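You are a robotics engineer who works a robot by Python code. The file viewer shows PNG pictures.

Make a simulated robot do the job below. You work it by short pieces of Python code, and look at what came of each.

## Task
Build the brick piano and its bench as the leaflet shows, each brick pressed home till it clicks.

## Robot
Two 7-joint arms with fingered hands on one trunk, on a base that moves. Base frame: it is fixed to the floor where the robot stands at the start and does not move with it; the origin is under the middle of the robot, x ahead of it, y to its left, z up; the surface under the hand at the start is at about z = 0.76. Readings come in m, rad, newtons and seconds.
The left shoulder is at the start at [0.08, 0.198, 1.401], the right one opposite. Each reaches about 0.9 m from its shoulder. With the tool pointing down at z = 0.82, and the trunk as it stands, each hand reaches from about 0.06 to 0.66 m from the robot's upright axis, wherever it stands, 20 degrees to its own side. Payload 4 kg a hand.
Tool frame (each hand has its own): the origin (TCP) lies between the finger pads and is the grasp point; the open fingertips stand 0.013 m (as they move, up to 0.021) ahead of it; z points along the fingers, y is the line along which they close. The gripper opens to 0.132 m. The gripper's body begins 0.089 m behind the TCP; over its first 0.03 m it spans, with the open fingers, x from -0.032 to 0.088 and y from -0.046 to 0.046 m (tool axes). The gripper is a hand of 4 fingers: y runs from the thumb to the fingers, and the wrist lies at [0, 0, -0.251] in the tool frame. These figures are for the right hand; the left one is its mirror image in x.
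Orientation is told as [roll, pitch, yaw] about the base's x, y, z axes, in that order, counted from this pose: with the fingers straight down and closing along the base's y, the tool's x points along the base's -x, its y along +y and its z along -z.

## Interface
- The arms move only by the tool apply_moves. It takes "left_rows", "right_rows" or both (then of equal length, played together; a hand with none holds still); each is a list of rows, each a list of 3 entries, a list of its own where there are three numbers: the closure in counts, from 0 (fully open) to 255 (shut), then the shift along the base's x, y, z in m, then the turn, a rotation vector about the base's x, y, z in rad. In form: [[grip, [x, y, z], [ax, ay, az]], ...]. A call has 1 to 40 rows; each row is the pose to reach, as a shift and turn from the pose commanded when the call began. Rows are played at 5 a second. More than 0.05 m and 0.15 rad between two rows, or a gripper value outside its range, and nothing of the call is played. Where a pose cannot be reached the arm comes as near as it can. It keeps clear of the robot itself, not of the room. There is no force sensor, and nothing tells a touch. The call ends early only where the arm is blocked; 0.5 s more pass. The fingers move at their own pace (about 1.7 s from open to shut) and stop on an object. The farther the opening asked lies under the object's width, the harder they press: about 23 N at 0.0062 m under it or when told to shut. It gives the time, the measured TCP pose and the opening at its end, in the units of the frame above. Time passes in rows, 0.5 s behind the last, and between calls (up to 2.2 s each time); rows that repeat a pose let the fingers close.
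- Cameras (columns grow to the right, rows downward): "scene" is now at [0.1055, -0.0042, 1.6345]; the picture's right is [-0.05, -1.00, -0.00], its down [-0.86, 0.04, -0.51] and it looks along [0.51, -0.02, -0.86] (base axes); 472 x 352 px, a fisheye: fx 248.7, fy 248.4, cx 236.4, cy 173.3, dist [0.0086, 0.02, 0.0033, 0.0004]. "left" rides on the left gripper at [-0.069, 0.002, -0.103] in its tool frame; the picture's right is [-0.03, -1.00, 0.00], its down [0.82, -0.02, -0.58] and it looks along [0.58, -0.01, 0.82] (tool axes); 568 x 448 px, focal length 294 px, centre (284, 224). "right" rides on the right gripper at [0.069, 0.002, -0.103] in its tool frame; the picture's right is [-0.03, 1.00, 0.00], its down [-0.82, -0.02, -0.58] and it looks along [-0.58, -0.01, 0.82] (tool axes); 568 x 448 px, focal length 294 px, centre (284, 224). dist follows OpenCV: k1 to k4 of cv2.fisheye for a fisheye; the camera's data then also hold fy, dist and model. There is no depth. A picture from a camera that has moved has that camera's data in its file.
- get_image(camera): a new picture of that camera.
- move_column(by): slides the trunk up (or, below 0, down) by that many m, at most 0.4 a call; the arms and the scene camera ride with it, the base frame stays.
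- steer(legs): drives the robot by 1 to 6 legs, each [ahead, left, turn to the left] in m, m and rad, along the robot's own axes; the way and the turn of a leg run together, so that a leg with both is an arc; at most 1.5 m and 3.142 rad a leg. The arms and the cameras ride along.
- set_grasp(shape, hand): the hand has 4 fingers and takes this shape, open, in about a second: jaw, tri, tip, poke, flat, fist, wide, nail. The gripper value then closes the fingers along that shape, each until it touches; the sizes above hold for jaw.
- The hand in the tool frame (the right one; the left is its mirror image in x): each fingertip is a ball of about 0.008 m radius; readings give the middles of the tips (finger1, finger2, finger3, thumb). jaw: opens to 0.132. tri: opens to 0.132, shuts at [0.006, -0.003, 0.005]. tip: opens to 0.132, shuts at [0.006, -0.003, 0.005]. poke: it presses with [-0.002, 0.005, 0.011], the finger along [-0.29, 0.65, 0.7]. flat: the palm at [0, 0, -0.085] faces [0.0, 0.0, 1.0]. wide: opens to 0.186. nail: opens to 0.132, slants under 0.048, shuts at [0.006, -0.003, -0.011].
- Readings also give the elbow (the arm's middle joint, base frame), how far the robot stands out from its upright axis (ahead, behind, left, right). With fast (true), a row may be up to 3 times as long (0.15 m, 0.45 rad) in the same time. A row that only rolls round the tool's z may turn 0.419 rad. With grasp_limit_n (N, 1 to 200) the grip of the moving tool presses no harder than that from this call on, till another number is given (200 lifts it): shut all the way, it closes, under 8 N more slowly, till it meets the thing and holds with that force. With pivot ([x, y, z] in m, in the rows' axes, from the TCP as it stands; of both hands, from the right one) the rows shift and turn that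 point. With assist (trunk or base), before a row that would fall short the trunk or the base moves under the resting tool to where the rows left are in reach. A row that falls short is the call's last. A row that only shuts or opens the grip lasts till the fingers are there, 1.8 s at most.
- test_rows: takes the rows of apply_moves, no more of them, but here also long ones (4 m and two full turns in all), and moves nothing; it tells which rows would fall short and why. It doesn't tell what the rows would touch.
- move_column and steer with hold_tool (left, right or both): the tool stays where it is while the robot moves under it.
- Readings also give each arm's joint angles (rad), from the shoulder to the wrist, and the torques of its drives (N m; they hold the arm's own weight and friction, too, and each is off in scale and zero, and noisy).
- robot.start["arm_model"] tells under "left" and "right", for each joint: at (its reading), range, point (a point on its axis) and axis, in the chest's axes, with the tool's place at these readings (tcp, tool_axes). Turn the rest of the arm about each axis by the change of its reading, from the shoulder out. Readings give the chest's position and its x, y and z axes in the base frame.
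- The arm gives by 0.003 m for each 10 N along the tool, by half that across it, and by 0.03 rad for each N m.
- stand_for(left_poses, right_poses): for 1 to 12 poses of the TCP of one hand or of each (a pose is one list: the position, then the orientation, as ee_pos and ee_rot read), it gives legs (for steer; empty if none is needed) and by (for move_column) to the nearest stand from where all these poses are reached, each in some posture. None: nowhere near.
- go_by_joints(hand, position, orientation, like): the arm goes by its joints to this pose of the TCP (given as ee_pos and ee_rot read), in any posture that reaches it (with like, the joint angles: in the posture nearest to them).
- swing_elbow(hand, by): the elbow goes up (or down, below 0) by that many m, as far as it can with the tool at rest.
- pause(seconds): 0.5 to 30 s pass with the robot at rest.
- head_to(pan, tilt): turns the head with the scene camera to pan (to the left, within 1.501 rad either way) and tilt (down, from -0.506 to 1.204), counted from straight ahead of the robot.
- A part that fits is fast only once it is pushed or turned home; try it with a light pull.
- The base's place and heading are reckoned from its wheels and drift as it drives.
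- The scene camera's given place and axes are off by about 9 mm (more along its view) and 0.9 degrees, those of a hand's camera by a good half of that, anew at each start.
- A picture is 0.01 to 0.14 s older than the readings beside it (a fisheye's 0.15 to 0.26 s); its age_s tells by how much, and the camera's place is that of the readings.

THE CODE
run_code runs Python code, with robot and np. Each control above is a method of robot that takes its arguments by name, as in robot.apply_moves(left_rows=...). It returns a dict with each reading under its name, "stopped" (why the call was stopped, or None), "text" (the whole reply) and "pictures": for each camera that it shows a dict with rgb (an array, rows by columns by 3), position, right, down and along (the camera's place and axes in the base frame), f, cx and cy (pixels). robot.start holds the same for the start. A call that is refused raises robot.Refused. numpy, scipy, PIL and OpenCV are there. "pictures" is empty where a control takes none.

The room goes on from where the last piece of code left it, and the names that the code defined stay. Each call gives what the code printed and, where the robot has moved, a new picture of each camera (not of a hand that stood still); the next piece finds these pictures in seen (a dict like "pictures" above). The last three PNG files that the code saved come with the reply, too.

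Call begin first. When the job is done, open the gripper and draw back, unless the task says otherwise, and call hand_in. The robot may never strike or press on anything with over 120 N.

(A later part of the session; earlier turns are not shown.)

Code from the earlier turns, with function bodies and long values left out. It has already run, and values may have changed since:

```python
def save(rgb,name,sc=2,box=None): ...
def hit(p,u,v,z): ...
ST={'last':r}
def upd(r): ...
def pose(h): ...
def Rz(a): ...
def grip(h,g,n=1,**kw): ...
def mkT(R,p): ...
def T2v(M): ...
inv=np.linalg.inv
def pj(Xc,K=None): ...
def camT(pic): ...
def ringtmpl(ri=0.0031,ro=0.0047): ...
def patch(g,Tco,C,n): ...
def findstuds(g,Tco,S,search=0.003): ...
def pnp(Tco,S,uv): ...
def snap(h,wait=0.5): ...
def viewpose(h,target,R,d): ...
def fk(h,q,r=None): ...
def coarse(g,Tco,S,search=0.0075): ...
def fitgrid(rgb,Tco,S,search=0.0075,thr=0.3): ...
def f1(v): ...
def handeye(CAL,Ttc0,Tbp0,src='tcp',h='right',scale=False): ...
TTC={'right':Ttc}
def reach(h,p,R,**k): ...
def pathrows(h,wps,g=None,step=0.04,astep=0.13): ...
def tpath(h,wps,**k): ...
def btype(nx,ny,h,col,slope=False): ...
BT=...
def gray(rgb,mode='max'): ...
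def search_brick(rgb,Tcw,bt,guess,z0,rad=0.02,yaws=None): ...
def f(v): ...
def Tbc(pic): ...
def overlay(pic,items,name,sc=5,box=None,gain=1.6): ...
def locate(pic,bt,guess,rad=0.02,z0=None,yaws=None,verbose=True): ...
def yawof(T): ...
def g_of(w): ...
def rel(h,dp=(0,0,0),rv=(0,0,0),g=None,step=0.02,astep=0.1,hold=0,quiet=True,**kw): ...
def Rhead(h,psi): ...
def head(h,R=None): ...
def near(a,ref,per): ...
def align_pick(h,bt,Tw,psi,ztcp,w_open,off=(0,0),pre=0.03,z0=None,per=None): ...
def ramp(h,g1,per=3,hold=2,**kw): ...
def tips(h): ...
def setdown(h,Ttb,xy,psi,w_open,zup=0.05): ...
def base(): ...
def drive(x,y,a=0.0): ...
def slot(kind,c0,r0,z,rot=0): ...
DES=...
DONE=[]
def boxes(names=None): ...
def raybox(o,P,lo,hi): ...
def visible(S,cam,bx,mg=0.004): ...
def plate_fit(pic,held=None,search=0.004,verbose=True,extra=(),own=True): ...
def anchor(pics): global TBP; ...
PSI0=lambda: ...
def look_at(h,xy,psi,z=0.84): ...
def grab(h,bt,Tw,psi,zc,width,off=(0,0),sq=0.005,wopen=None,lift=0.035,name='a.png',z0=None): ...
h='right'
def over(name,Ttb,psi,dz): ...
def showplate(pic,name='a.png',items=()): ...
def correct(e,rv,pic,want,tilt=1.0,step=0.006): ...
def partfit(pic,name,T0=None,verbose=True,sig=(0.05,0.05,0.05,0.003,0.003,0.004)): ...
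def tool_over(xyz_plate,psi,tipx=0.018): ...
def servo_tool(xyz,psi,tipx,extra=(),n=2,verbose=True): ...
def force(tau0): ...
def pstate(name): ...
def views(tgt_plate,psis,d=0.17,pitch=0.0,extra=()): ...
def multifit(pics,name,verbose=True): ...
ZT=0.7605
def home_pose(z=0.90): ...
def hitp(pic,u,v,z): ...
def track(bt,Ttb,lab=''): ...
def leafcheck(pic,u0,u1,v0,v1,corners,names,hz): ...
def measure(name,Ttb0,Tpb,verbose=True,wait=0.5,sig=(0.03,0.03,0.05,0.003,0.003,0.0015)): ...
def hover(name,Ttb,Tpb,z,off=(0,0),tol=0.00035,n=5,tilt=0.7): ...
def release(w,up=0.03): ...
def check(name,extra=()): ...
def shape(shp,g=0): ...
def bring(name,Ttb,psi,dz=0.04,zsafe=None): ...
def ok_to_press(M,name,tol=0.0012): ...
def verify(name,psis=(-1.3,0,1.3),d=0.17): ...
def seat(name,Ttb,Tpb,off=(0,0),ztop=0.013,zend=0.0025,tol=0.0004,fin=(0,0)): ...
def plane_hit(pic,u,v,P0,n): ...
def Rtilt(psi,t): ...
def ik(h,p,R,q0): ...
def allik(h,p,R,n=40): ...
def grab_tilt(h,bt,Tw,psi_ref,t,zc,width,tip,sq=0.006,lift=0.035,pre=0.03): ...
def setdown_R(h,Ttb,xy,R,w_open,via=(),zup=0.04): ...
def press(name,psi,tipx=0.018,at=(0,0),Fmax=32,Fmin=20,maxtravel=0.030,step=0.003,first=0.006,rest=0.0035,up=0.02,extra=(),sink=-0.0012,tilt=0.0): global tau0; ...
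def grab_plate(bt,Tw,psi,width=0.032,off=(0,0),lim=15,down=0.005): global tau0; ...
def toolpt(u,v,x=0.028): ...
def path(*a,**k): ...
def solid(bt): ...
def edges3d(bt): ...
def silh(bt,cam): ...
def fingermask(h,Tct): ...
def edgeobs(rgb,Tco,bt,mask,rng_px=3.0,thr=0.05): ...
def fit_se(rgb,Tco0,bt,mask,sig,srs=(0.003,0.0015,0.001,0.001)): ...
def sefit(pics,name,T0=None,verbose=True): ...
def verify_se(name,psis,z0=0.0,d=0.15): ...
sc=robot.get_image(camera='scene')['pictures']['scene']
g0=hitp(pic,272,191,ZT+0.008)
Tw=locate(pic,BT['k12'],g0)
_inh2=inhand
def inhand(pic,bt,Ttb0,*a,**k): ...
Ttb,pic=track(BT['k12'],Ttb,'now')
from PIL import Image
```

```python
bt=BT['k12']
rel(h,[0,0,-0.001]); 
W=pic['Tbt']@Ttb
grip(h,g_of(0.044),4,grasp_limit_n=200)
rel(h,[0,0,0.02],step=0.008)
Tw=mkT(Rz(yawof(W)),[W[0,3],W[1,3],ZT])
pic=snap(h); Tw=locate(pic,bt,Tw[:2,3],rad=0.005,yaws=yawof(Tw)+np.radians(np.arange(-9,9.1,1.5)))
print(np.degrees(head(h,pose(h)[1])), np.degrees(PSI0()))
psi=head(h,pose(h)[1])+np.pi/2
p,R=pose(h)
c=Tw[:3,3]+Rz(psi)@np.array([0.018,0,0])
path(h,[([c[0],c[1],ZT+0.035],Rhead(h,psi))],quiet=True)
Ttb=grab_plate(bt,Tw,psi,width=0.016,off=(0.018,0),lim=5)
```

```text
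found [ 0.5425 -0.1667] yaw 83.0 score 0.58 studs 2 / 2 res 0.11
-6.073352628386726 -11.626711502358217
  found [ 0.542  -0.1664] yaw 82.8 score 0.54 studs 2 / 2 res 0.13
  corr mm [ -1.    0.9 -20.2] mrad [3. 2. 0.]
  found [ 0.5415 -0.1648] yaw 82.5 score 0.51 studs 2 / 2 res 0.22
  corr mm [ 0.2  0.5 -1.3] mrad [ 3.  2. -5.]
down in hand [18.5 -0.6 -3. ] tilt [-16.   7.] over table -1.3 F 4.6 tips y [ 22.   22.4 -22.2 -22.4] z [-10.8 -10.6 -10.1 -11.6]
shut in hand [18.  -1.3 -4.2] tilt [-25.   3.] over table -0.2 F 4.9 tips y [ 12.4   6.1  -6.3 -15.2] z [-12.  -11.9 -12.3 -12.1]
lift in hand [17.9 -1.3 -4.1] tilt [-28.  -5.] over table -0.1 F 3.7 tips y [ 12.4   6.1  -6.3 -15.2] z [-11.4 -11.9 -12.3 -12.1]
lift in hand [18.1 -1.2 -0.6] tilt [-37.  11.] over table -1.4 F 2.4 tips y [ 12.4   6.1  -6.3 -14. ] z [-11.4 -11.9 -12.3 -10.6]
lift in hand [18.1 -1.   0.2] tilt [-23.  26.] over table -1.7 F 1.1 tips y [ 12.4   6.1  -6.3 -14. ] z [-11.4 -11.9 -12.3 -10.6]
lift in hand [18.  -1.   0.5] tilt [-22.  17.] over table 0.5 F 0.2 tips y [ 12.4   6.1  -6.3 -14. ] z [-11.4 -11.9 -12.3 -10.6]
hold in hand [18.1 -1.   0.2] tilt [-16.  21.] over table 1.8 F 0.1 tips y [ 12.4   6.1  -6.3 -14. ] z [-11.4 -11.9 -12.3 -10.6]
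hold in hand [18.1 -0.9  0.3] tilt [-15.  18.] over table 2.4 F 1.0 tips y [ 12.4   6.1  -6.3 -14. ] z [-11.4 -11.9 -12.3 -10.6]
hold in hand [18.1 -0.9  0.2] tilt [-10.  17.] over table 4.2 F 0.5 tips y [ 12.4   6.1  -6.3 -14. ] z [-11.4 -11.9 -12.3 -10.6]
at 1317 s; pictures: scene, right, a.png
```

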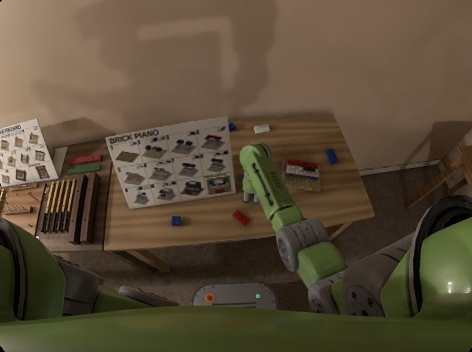

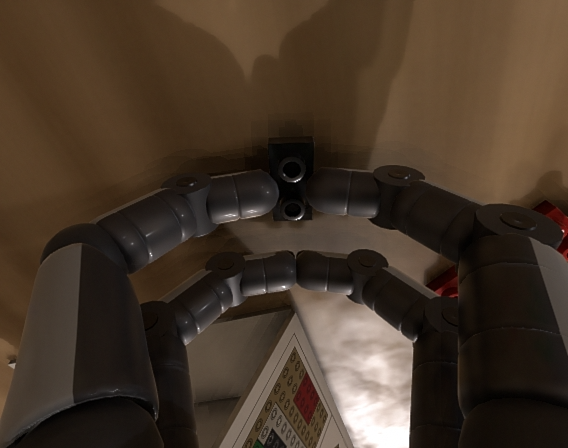

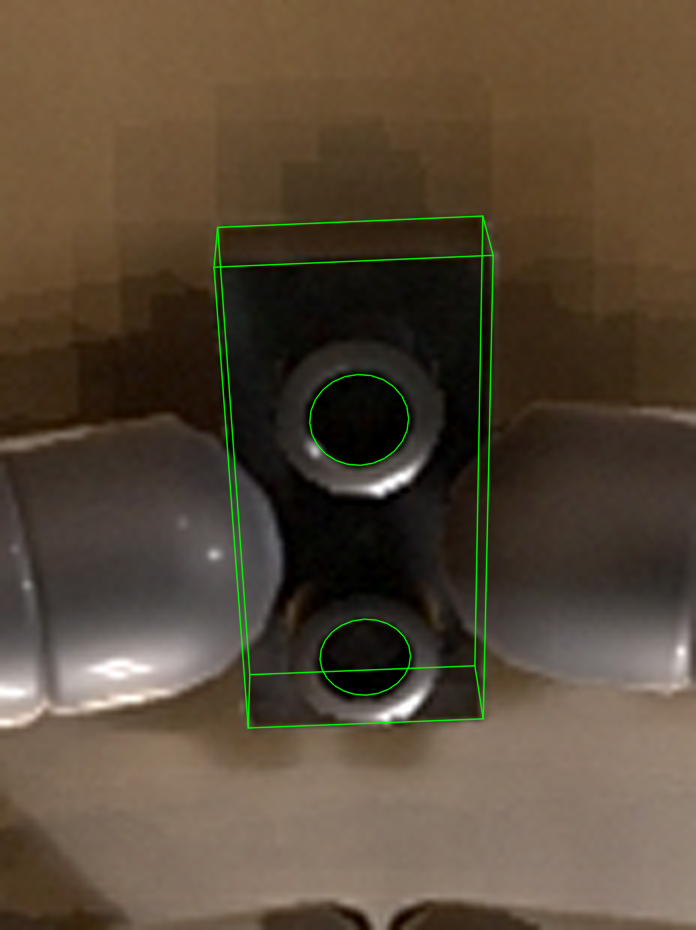

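```python
t0=ST['last'].get('time')
for k in range(4):
    s=(-1)**k
    rel(h,[-0.015*s,-0.01*s,0],[0,0,0.1*s],step=0.01); Ttb,pic=track(bt,Ttb,'mock%d'%k)
    upd(robot.pause(seconds=3)); Ttb,pic=track(bt,Ttb,'wait%d'%k)
print(ST['last']['text'])
```

```text
Traceback (most recent call last):
  File "code115", line 4, in <module>
    rel(h,[-0.015*s,-0.01*s,0],[0,0,0.1*s],step=0.01); Ttb,pic=track(bt,Ttb,'mock%d'%k)
                                                               ~~~~~^^^^^^^^^^^^^^^^^^^
  File "code56", line 8, in track
    print(lab,'in hand',(T2[:3,3]*1000).round(1),'tilt',(W[:2,2]*1000).round(0),'over table',round((W[2,3]-ZT)*1000,1),'F',round(force(tau0),1),'tips y',np.array(tips(h))[:,1],'z',np.array(tips(h))[:,2])
                                                                                                                                 ~~~~~^^^^^^
  File "code45", line 16, in force
    r=ST['last']; Tt,pts,axs=fk('right',r['right_joint angles'])
                             ~~^^^^^^^^^^^^^^^^^^^^^^^^^^^^^^^^^
  File "code18", line 3, in fk
    r=r or ST['last']; m=s['arm_model'][h]
                         ~^^^^^^^^^^^^^
TypeError: 'int' object is not subscriptable
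at 1318 s; pictures: scene, right
```

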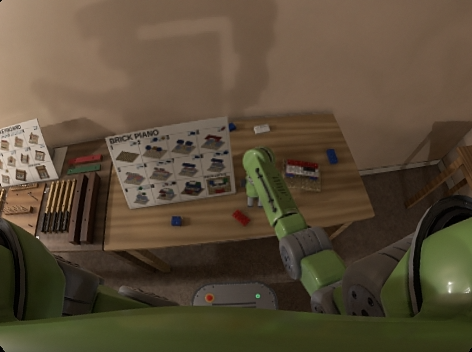

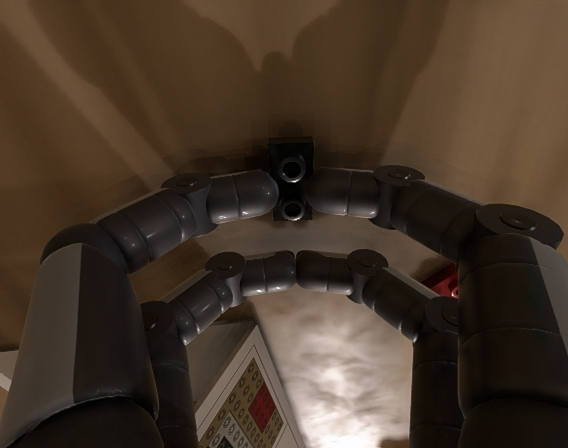

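```python
s=robot.start
for k in range(1,5):
    sg=(-1)**k
    rel(h,[-0.015*sg,-0.01*sg,0],[0,0,0.1*sg],step=0.01); Ttb,pic=track(bt,Ttb,'mock%d'%k)
    upd(robot.pause(seconds=3)); Ttb,pic=track(bt,Ttb,'wait%d'%k)
print(ST['last']['text'])
```

```text
mock1 in hand [17.9 -1.   0.4] tilt [59.  1.] over table 3.9 F 0.4 tips y [ 10.9   6.1  -6.3 -14.5] z [-10.8 -11.9 -12.3 -10.4]
wait1 in hand [18.  -0.9  0.1] tilt [59.  7.] over table 4.3 F 0.1 tips y [ 10.9   6.1  -6.3 -14.5] z [-10.8 -11.9 -12.3 -10.4]
mock2 in hand [18.  -0.7  0.2] tilt [-42.  12.] over table 3.2 F 1.6 tips y [ 12.    6.1  -6.3 -12.9] z [-10.2 -11.9 -12.3 -10.8]
wait2 in hand [17.8 -1.   0. ] tilt [12.  2.] over table 3.3 F 1.0 tips y [ 11.3   6.1  -6.3 -14. ] z [-11.6 -11.9 -12.3 -11.8]
mock3 in hand [17.8 -1.   0. ] tilt [ 7. -0.] over table 3.3 F 0.1 tips y [ 11.3   6.1  -6.3 -14. ] z [-11.6 -11.9 -12.3 -11.8]
wait3 in hand [17.9 -1.  -0. ] tilt [10. -0.] over table 3.4 F 0.3 tips y [ 11.3   6.1  -6.3 -14. ] z [-11.6 -11.9 -12.3 -11.8]
mock4 in hand [17.9 -1.  -0. ] tilt [15.  5.] over table 2.7 F 1.3 tips y [ 11.3   6.1  -6.3 -14. ] z [-11.6 -11.9 -12.3 -11.8]
wait4 in hand [17.9 -1.  -0.1] tilt [14.  9.] over table 2.7 F 1.2 tips y [ 11.3   6.1  -6.3 -14. ] z [-11.6 -11.9 -12.3 -11.8]
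t: 1337.7
left_ee_pos: [0.2254, 0.508, 1.0313]
left_ee_rot: [-0.001, -0.001, -1.836]
left_grip_width: 0.0538
left_shape: jaw
left_fingertips: [[-0.018, 0.0363, 0.0046], [0.0179, 0.0364, 0.0053], [0.0176, -0.0365, 0.0045], [-0.0193, -0.0344, 0.0058]]
left_joint angles: [1.314, -0.435, 1.529, 0.951, 1.901, 2.801, 0.319]
left_joint torques: [-0.47, 8.58, 10.53, 5.21, 0.01, -0.04, 0.1]
left_elbow: [0.152, 0.2314, 1.1779]
right_ee_pos: [0.5345, -0.1587, 0.7631]
right_ee_rot: [0.006, -0.002, 1.538]
right_grip_width: 0.0054
right_shape: nail
right_fingertips: [[0.0175, 0.0113, -0.0116], [-0.0173, 0.0061, -0.0119], [-0.018, -0.0063, -0.0123], [0.0181, -0.014, -0.0118]]
right_joint angles: [-0.234, -0.063, 0.723, 0.763, 0.527, -1.714, -2.349]
right_joint torques: [-0.88, 12.32, 9.91, 7.09, 0.01, -0.06, -0.14]
right_elbow: [0.2457, -0.2308, 1.0945]
trunk travel left (down, up): [-0.784, 0.056]
robot x, y, heading: [0.0472, -0.0578, 0.002]
stands out: [0.553, 0.275, 0.63, 0.278]
chest position: [0.0491, -0.0598, 1.3745]
chest axes: [[1.0, 0.0007, -0.0013], [-0.0007, 1.0, -0.001], [0.0013, 0.001, 1.0]]
head pan, tilt: [-0.045, 1.038]
at 1338 s; pictures: scene
```

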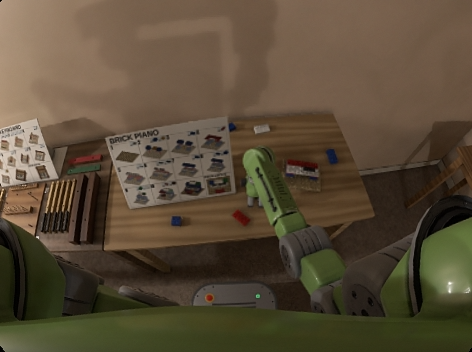

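```python
psi=PSI0()+np.pi/2
Tt,Tpb=over('k12',Ttb,psi,0.03); print(Tt[:3,3], np.degrees(psi))
p,R=pose(h)
print(tpath(h,[(p+[0,0,0.07],R),(Tt[:3,3]+[0,0,0.01],Tt[:3,:3]),(Tt[:3,3]-[0,0,0.03],Tt[:3,:3])]))
```

```text
[ 0.64133159 -0.31066343  0.82955106] 78.37328849764178
every row is in reach
at 1338 s; pictures: scene
```

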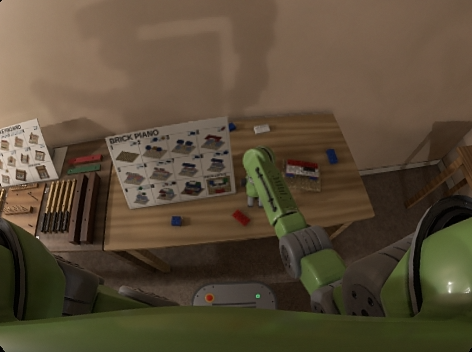

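```python
rel(h,[0,0,0.012],step=0.004); Ttb,pic=track(bt,Ttb,'up1')
p,R=pose(h)
path(h,[([0.60,-0.20,p[2]],Rhead(h,psi))],step=0.01,astep=0.05,quiet=True); Ttb,pic=track(bt,Ttb,'across')
p,R=pose(h)
rel(h,[0,0,0.828-p[2]],step=0.008); Ttb,pic=track(bt,Ttb,'up2')
Tt,Tpb=over('k12',Ttb,psi,0.028)
path(h,[(Tt[:3,3],Rhead(h,psi))],step=0.01,astep=0.05,quiet=True)
pic=snap('right'); Ttb=inhand(pic,bt,Ttb,sig=(0.03,0.03,0.05,0.003,0.003,0.0015))
plate_fit(pic,held=(bt,Ttb),search=0.0075); anchor([pic])
showplate(pic,'b.png',items=[(inv(TTC['right'])@Ttb,bt)])
e,rv,pic=measure('k12',Ttb,Tpb)
```

```text
up1 in hand [17.9 -1.1 -0.1] tilt [9. 8.] over table 14.7 F 1.3 tips y [ 11.3   6.1  -6.3 -14. ] z [-11.6 -11.9 -12.3 -11.8]
across in hand [18.7 -1.1  1. ] tilt [33. 52.] over table 13.7 F -2.4 tips y [ 11.3   6.1  -6.3 -14.5] z [-11.6 -11.9 -12.3  -9.6]
up2 in hand [18.1 -0.9  0.9] tilt [ 6. 39.] over table 67.7 F -2.5 tips y [ 11.9   6.1  -6.3 -14.3] z [-11.2 -11.9 -12.3 -11. ]
  in hand: pos mm [18.4 -0.7  0.3] change [-11.9   7.    4.4  -0.3   0.2   0.5] studs 2 edge pts 37 res 0.23
  plate: studs 19 / 44 res 0.09 off mm [-0.5 -2.1 -1. ] mrad [-2. -0.  3.]
  plate centre [ 0.6221 -0.3572  0.7665] yaw -101.48
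  part-home mm [ 1.26 -0.28 29.42] mrad [ 25. -44.  11.] | in hand [18.5 -0.7  0.2] | n 20
at 1348 s; pictures: scene, right, b.png
```

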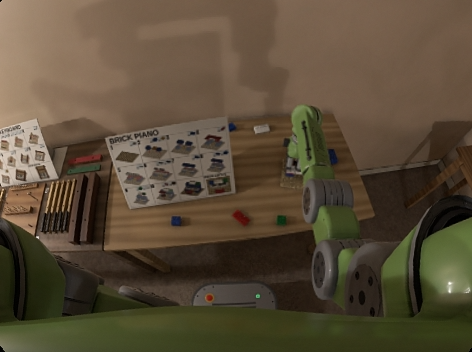

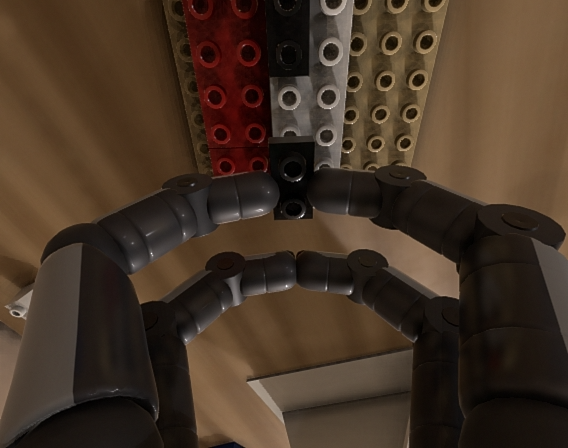

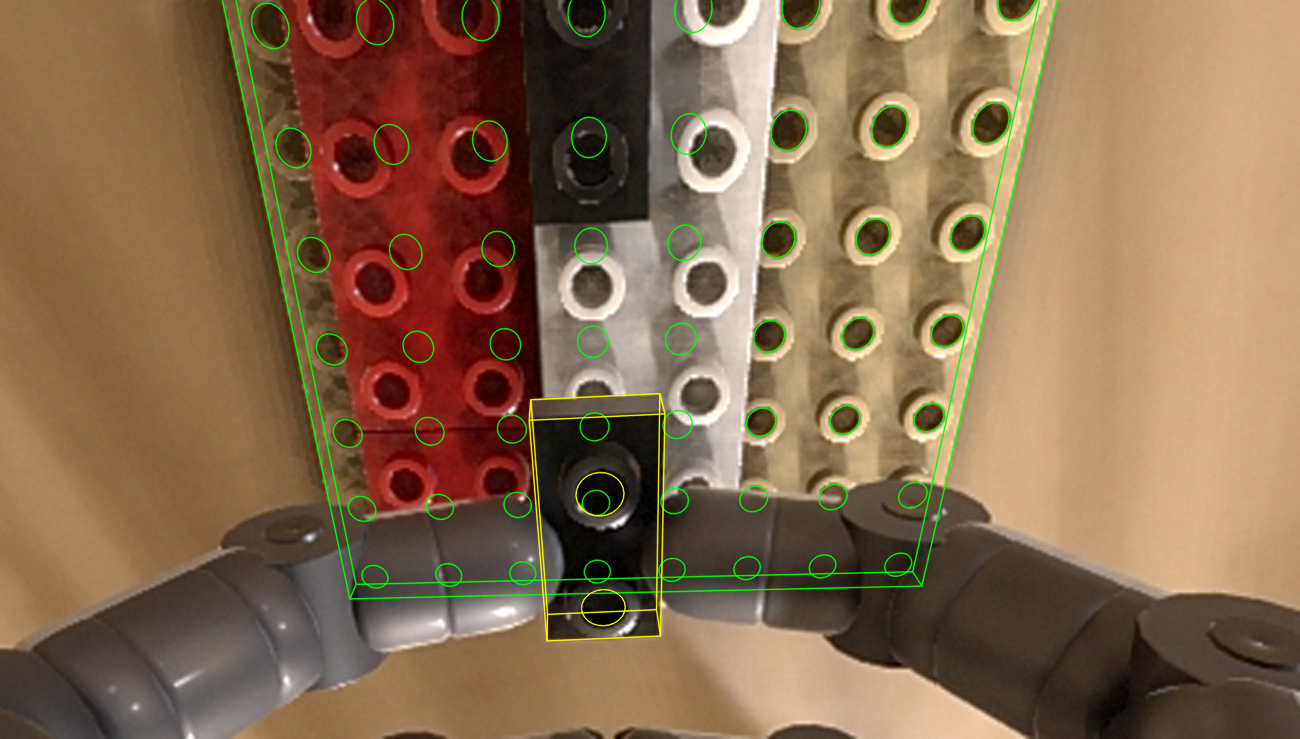

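```python
Ttb=pic['Ttb']
e,rv,pic=hover('k12',Ttb,Tpb,0.008,tol=0.0005,n=2,tilt=0.0)
overlay(pic,[(inv(TTC['right'])@pic['Ttb'],bt),(pic['Tcp']@Tpb,bt)],'a.png',7,gain=2)
overlay(pic,[],'b.png',7,gain=2.5,box=(234,110,354,240))
```

```text
part-home mm [ 1.24 -0.25 29.42] mrad [ 24. -43.  13.] | in hand [18.5 -0.7  0.2] | n 20
  part-home mm [-1.27  0.32  7.18] mrad [ 25. -39.   6.] | in hand [18.2 -0.7  0.6] | n 18
  part-home mm [0.27 0.3  7.7 ] mrad [ 23. -40.  -2.] | in hand [18.3 -0.7  0.6] | n 15
at 1352 s; pictures: scene, right, a.png, b.png
```

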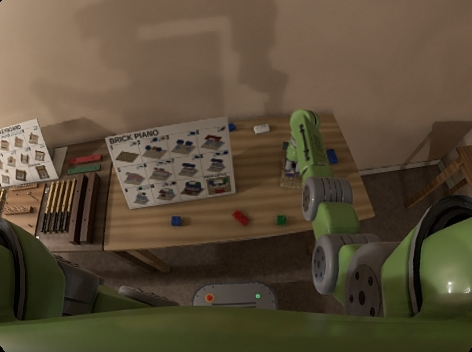

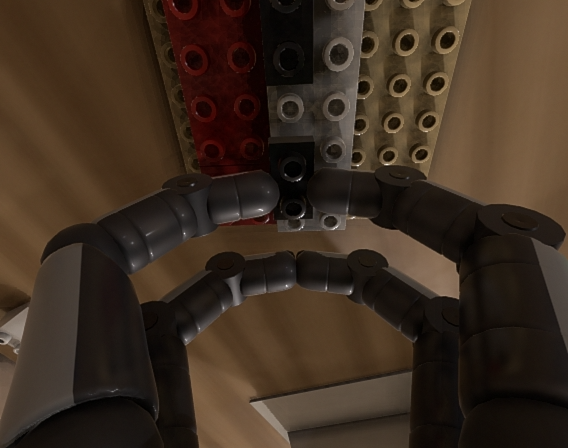

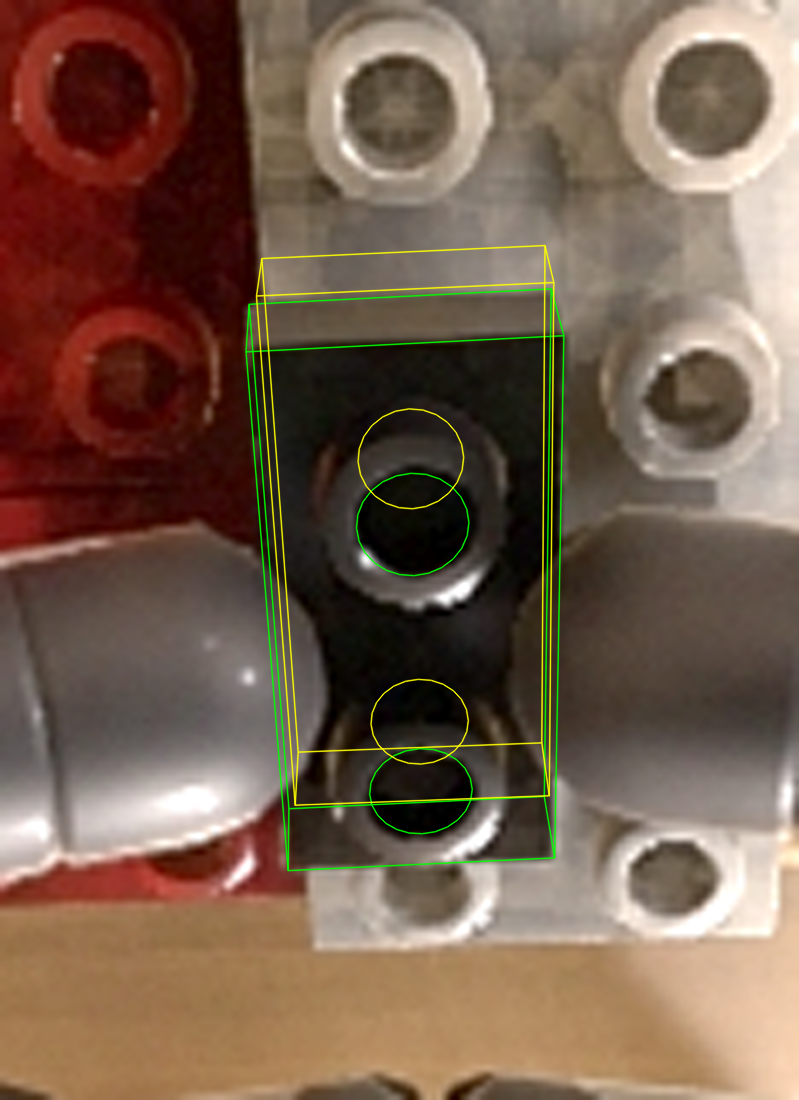

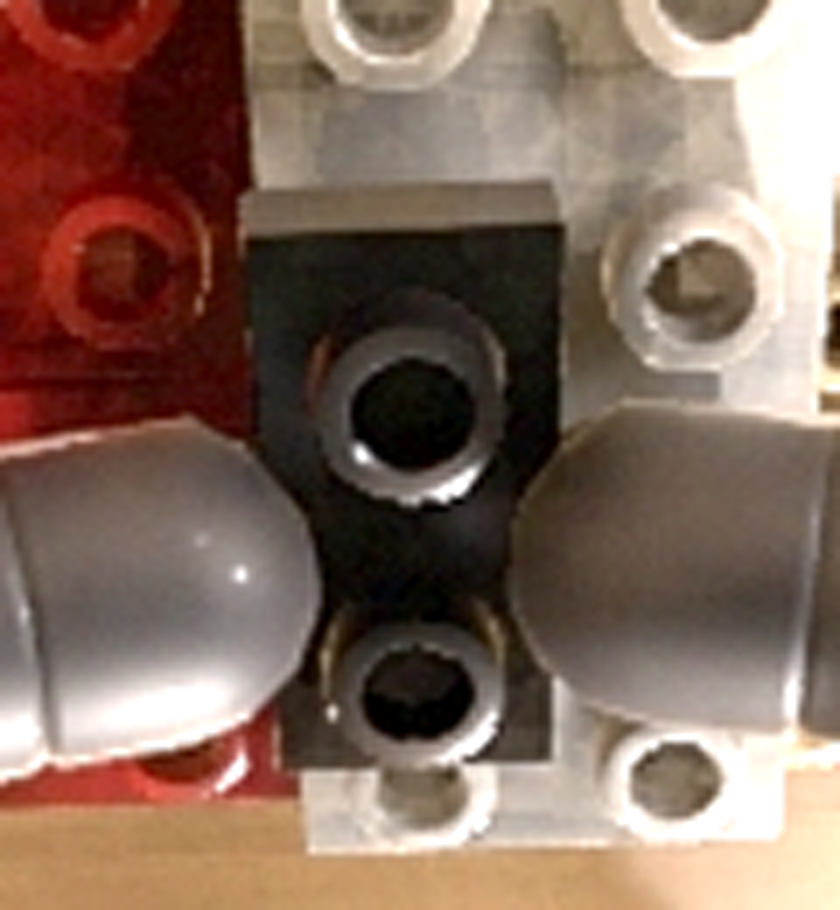

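```python
Ttb=pic['Ttb']
correct(e,rv,pic,[0,0,0.005],tilt=0); e,rv,pic=measure('k12',Ttb,Tpb)
if np.abs(e[:2]).max()>0.0004:
    correct(e,rv,pic,[0,0,0.005],tilt=0); e,rv,pic=measure('k12',Ttb,Tpb)
correct(e,rv,pic,[0,0,0.0036],tilt=0); e,rv,pic=measure('k12',Ttb,Tpb)
rel('right',[0,0,-0.001]); e,rv,pic=measure('k12',Ttb,Tpb)
overlay(pic,[(inv(TTC['right'])@pic['Ttb'],bt),(pic['Tcp']@Tpb,bt)],'a.png',7,gain=2)
```

```text
part-home mm [0.9  0.43 5.27] mrad [ 31. -41.  -6.] | in hand [18.4 -0.8  0.4] | n 16
  part-home mm [-0.05 -0.72  5.6 ] mrad [ 32. -43.   1.] | in hand [18.3 -0.8  0.5] | n 18
  part-home mm [ 0.15 -0.7   3.69] mrad [ 39. -50.   1.] | in hand [18.5 -0.9  0.1] | n 17
  part-home mm [-0.28 -0.68  3.6 ] mrad [ 58. -45.  -4.] | in hand [18.5 -1.  -0. ] | n 17
at 1357 s; pictures: scene, right, a.png
```

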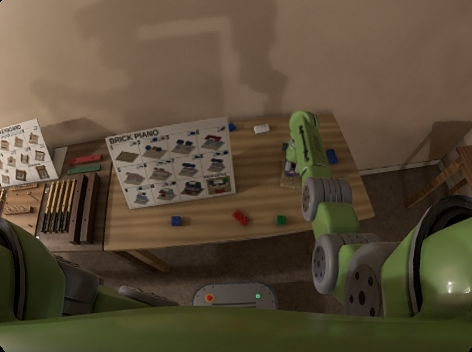

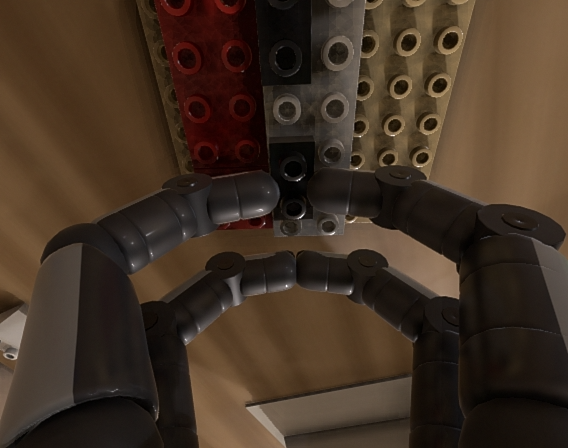

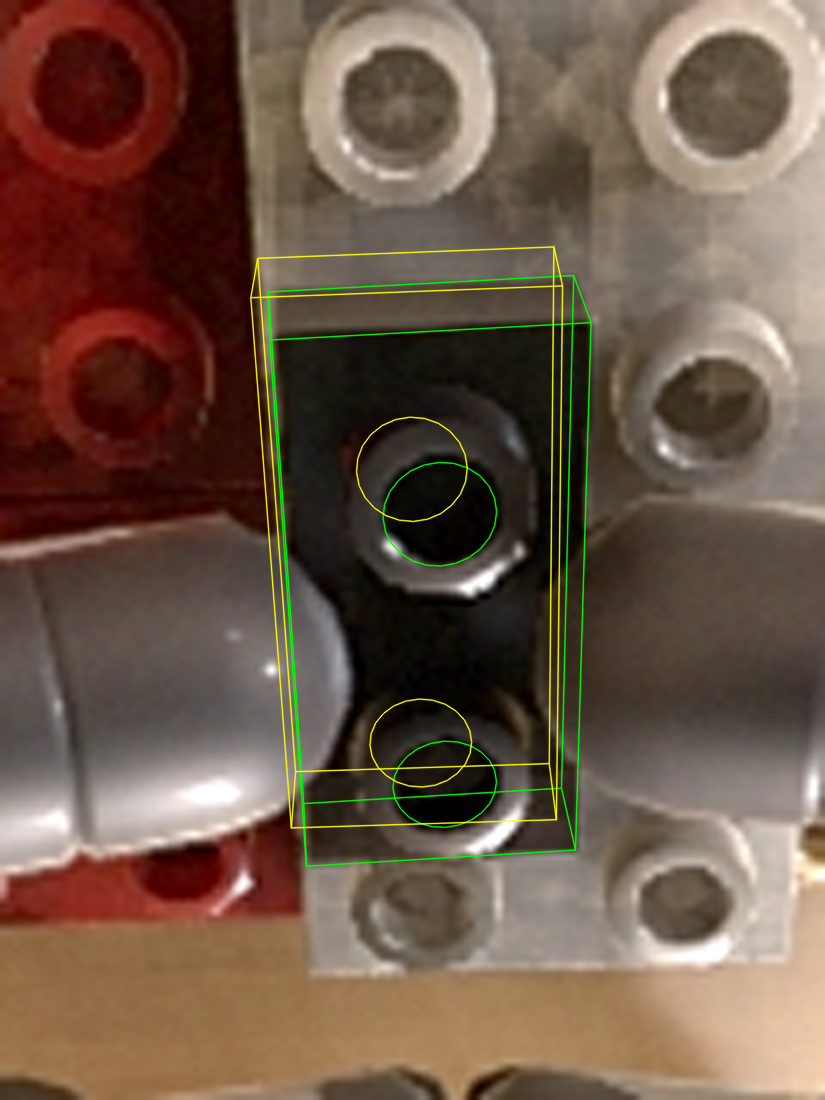

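```python
Ttb=pic['Ttb']
for k in range(3):
    correct(e,rv*[1,1,0],pic,[0,0,0.0033],tilt=0); e,rv,pic=measure('k12',Ttb,Tpb)
    if np.abs(e[:2]).max()<0.00035: break
overlay(pic,[(inv(TTC['right'])@pic['Ttb'],bt),(pic['Tcp']@Tpb,bt)],'a.png',7,gain=2)
```

```text
part-home mm [-0.4   0.25  2.59] mrad [ 32. -20.   2.] | in hand [18.2 -0.9  0.2] | n 15
  part-home mm [-0.39  0.26  2.62] mrad [ 34. -19.   2.] | in hand [18.2 -0.9  0.2] | n 16
  part-home mm [-0.38  0.27  2.77] mrad [ 34. -19.  -2.] | in hand [18.2 -0.9  0.3] | n 16
at 1360 s; pictures: scene, a.png
```

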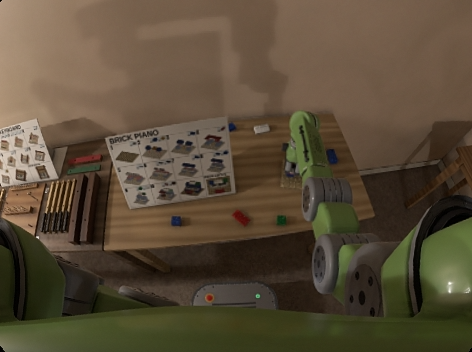

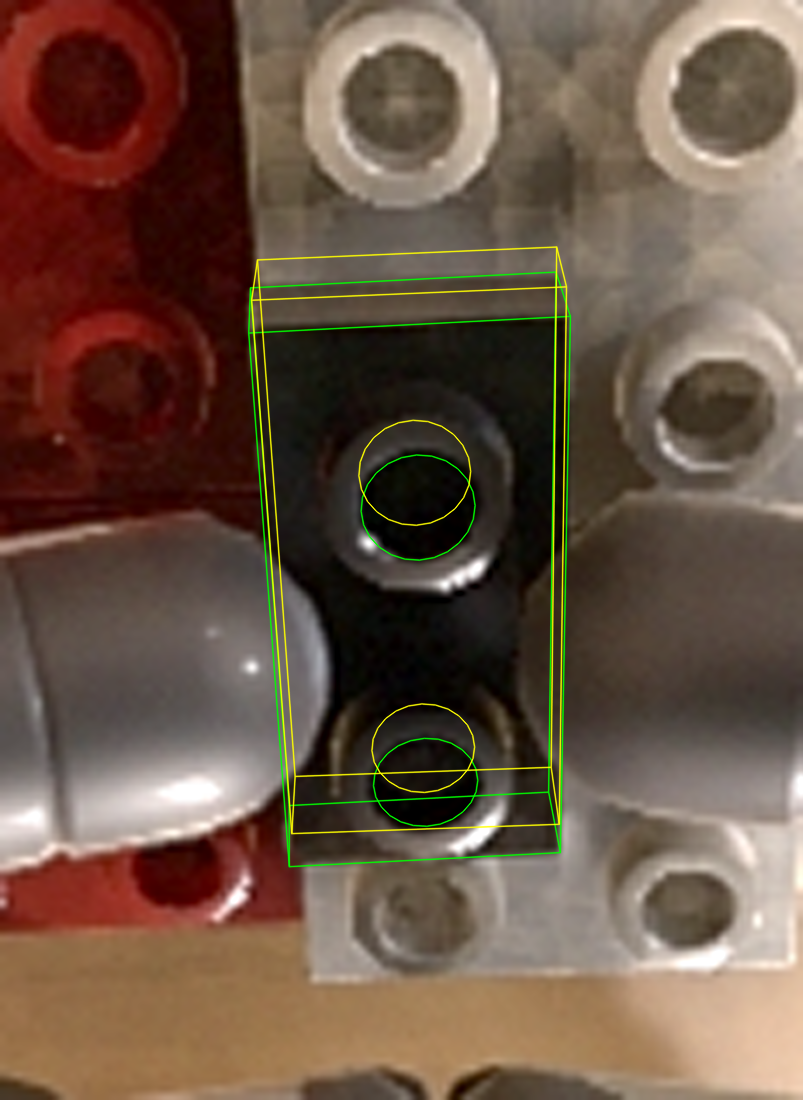

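```python
release(0.032,up=0.03)
pic=snap(h); plate_fit(pic,extra=['k12'])
M=sefit([pic],'k12',DES['k12']['T']@mkT(np.eye(3),[0,0,0.003]))
overlay(pic,[(pic['Tcp']@M,bt),(pic['Tcp']@DES['k12']['T'],bt)],'a.png',7,gain=2)
```

```text
plate: studs 24 / 48 res 0.09 off mm [ 0.7 -0.1  0.5] mrad [ 1. -2. -1.]
k12 vs home mm [-0.3  0.5  2.5] mrad [79. -7. -3.] studs off [[-0.37, -0.29, 2.41], [-0.37, -0.35, 2.53]] n [2]
at 1364 s; pictures: scene, right, a.png
```

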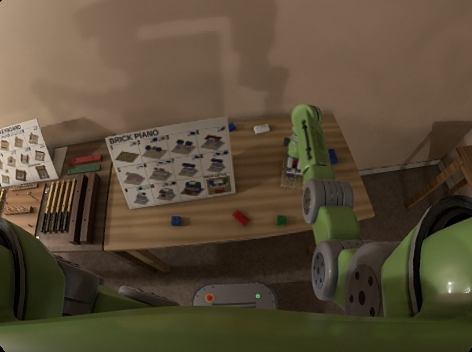

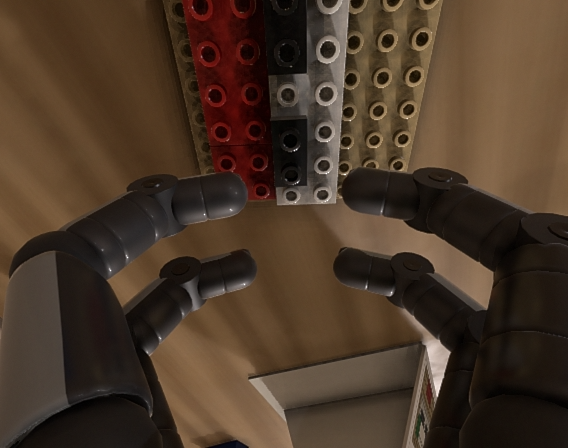

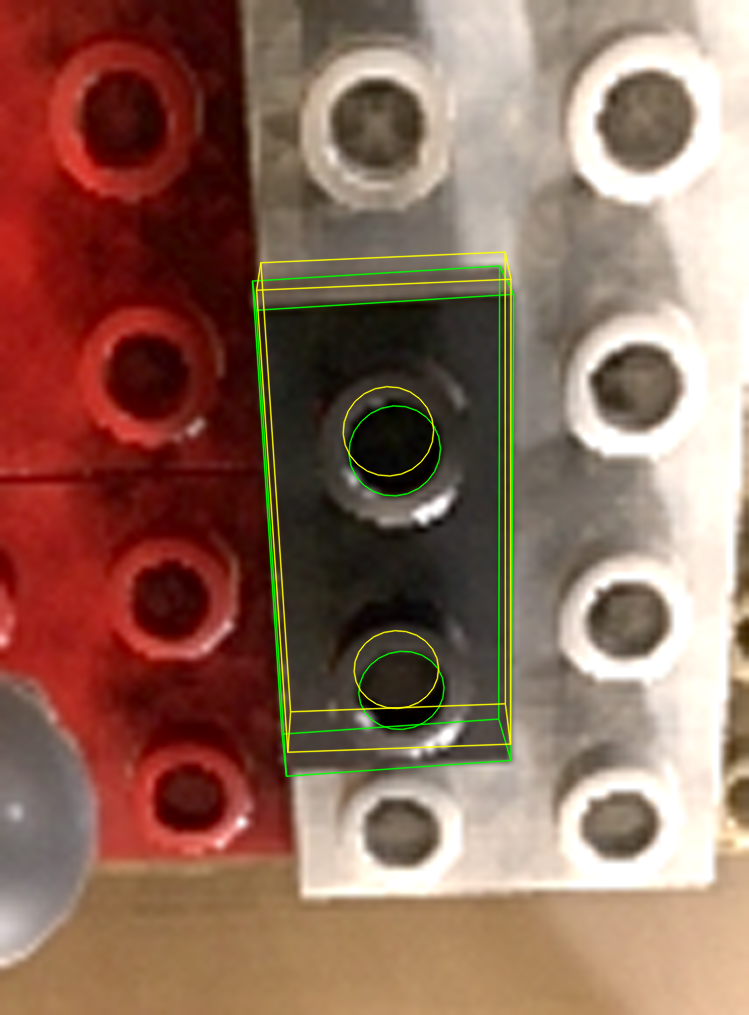

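```python
rel(h,[0,0,0.03]); shape('jaw',255)
pic=press('k12',PSI0()+np.pi/2,tipx=0.018,Fmax=24,Fmin=16,sink=-0.0025,rest=0.003)
shape('jaw',0)
V,M=verify_se('k12',(PSI0()+np.pi/2,PSI0()+0.6,PSI0()-0.3))
```

```text
6:(-0.8 0.3 0.4) 3N | 9:(-0.7 0.5 0.1) 4N | 12:(-0.7 0.1 -0.5) 9N | 15:(-0.8 -0.1 -0.8) 12N | 18:(-0.8 -0.5 -1.4) 17N | 21:(-0.7 -0.7 -2.1) 19N | 24:(-0.7 -0.9 -2.6) 22N
k12 vs home mm [ 0.1   0.59 -0.12] mrad [ 35. -12.  -4.] studs off [[-0.03, 0.26, -0.22], [-0.03, 0.19, -0.03]] n [2, 2, 2]
  plate centre [ 0.6237 -0.3579  0.7675] yaw -101.52
at 1393 s; pictures: scene, right, a.png
```

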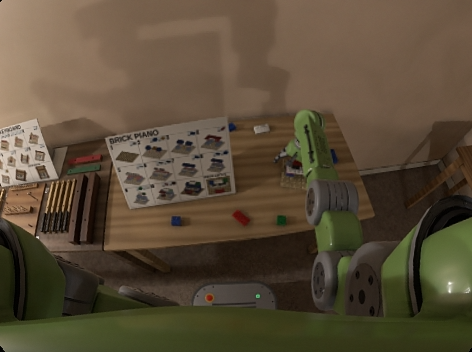

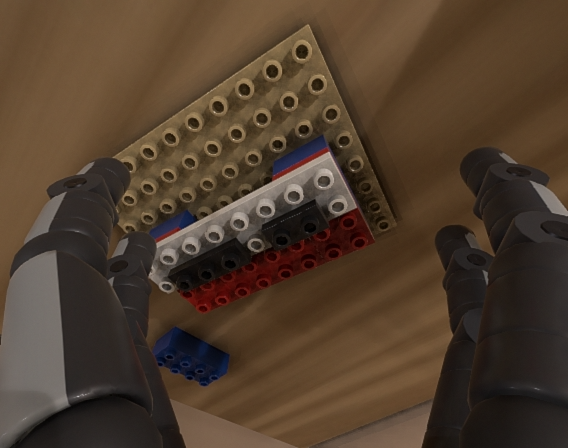

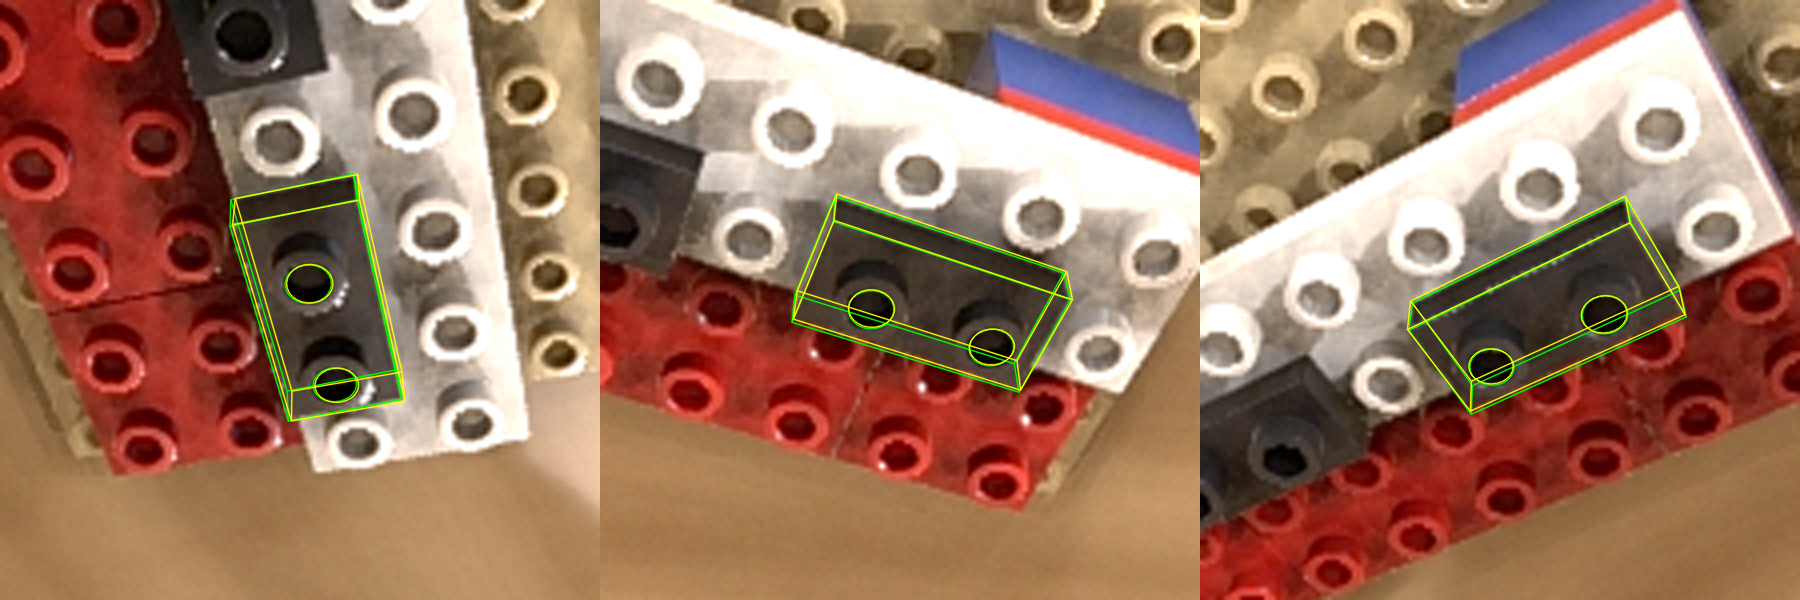

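```python
DONE.append('k12')
home_pose(); drive(0.17,-0.12)
pic=look_at(h,(0.712,-0.51),0.0,z=0.86)
bt=BT['b24']; Tw=locate(pic,bt,(0.712,-0.51),rad=0.03)
overlay(pic,[(inv(Tbc(pic))@Tw,bt)],'a.png',4)
for n in DES: print(n,DES[n]['kind'],(DES[n]['T'][:3,3]*1000).round(1),round(np.degrees(yawof(DES[n]['T']))))
```

```text
base [0.1703, -0.122, 0.001] None
  found [ 0.7046 -0.5132] yaw 2.8 score 0.62 studs 8 / 8 res 0.08
legL b22 [32. 64.  0.] 0
legR b22 [128.  64.   0.] 0
pedal orange [80. 80.  0.] 0
backL b23 [40. 96.  0.] 0
backR b23 [120.  96.   0.] 0
redL red [32.  80.  19.2] 90
redM red [80.  96.  19.2] 0
redR red [128.   80.   19.2] 90
keys white [80.  64.  25.6] 0
k12 k12 [48. 72. 32.] 0
k13 k13 [104.  72.  32.] 0
w1L b24 [48.  96.  25.6] 0
w1R b24 [112.   96.   25.6] 0
w2L b22 [32.  96.  44.8] 0
w2M b24 [80.  96.  44.8] 0
w2R b22 [128.   96.   44.8] 0
slope slope [80. 96. 64.] 0
green green [128.  96.  64.] 0
stool brown [80. 16.  0.] 0
seat red [80.  16.  19.2] 0
at 1400 s; pictures: scene, right, left, a.png
```

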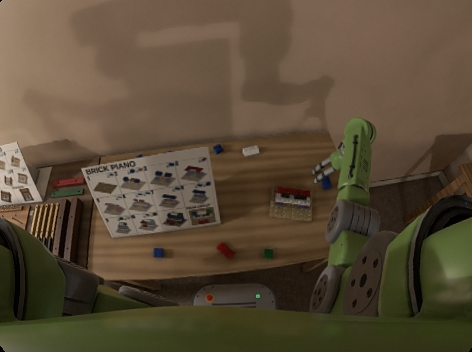

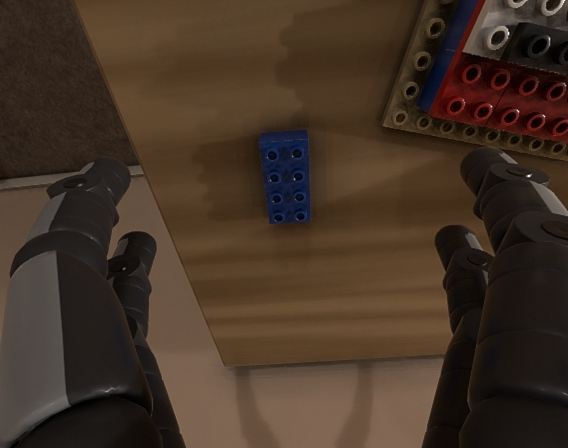

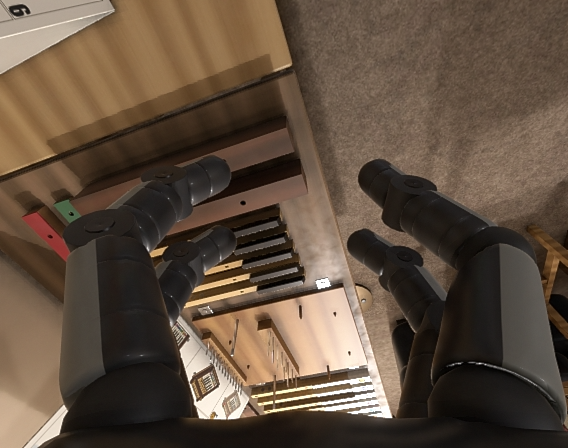

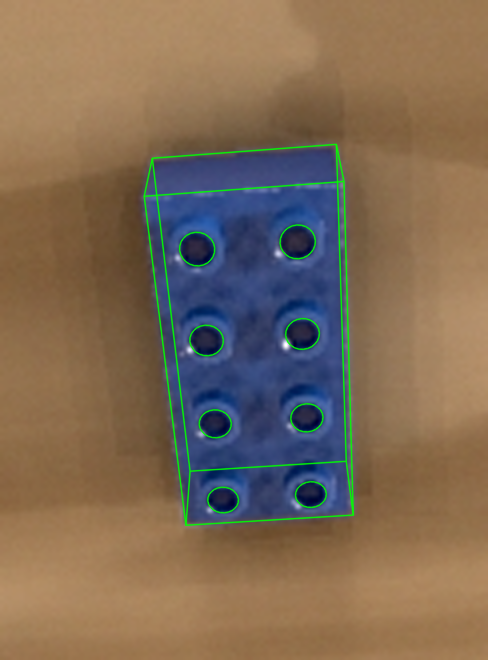

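```python
psi=yawof(Tw)-np.pi/2
c=Tw[:3,3]+Rz(psi)@np.array([0.018,0,0])
path(h,[([c[0],c[1],0.85],Rhead(h,psi))],g=g_of(0.078),quiet=True)
Ttb=grab(h,bt,Tw,psi,0.0150,0.064,off=(0.018,0),sq=0.006,lift=0.012)
tau0=np.array(ST['last']['right_joint torques'])
for k in range(2):
    upd(robot.pause(seconds=2)); Ttb,pic=track(bt,Ttb,'wait')
```

```text
found [ 0.7043 -0.513 ] yaw 2.8 score 0.6 studs 8 / 8 res 0.1
  corr mm [  0.8  -1.  -28.8] mrad [4. 6. 2.]
  found [ 0.7054 -0.5145] yaw 2.9 score 0.58 studs 8 / 8 res 0.57
  corr mm [ 0.1 -0.5 -1.8] mrad [1. 0. 4.]
  found [ 0.7055 -0.5134] yaw 2.9 score 0.61 studs 8 / 8 res 0.08
  in hand: pos mm [18.6  0.6 19. ] change mrad/mm [-2.8 -3.8  1.4  0.1 -0.   0.1] studs 8 res 0.07
  in hand: pos mm [18.6 -0.1 18.8] change mrad/mm [-0.2  4.9  1.4 -0.7  0.   0.2] studs 8 res 0.05
  w 0.0585 [[18.3, 38.4, 4.7], [-18.5, 33.8, 5.2], [-18.0, -34.3, 5.3], [17.4, -38.4, 5.0]]
  in hand: pos mm [18.6 -0.3 18.8] change mrad/mm [ -0.6 -11.5  -1.   -0.2   0.   -0.1] studs 8 res 0.07
wait in hand [18.6 -0.4 18.9] tilt [-10.   4.] over table 13.1 F 0.3 tips y [ 37.   33.8 -34.3 -38.4] z [4.  5.2 5.3 5. ]
wait in hand [18.6 -0.4 18.9] tilt [-13.   4.] over table 13.1 F 0.4 tips y [ 36.7  33.8 -34.3 -38.4] z [5.1 5.2 5.3 5. ]
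at 1418 s; pictures: scene, right, a.png
```

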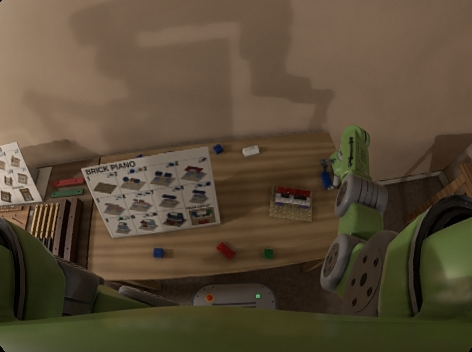

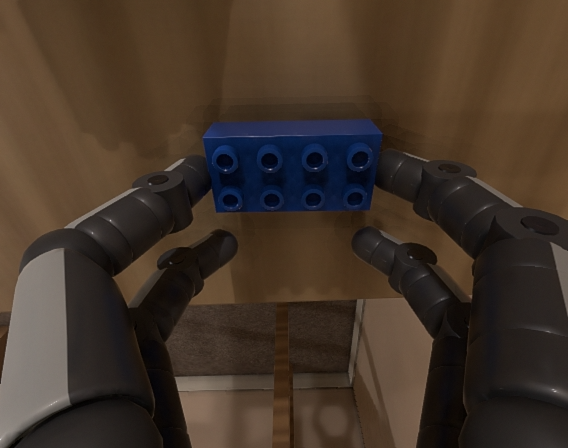

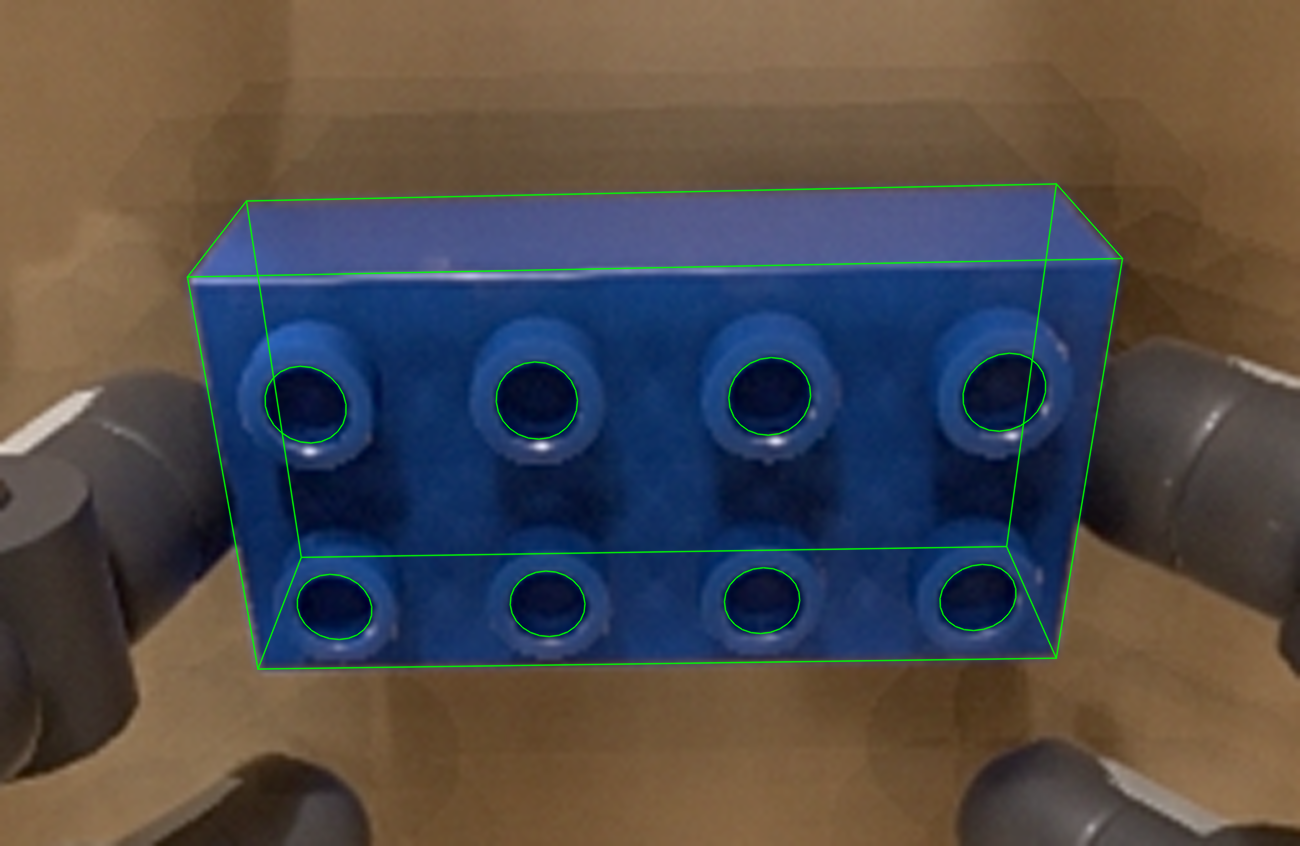

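```python
Ttb,Tpb=bring('w1R',Ttb,PSI0(),dz=0.035)
e,rv,pic=measure('w1R',Ttb,Tpb)
```

```text
in hand: pos mm [18.3  0.2 19. ] change mrad/mm [-2.5 16.1 -3.4  0.6 -0.2 -0.1] studs 8 res 0.11
  plate: studs 16 / 47 res 0.07 off mm [ 1.3 -0.6 -0.2] mrad [ 0.  1. -2.]
  plate centre [ 0.6228 -0.3591  0.7673] yaw -101.64
  part-home mm [-0.8   0.54 35.11] mrad [ 14. -11.  -5.] | in hand [18.4  0.2 19. ] | n 16
at 1423 s; pictures: scene, right, b.png
```

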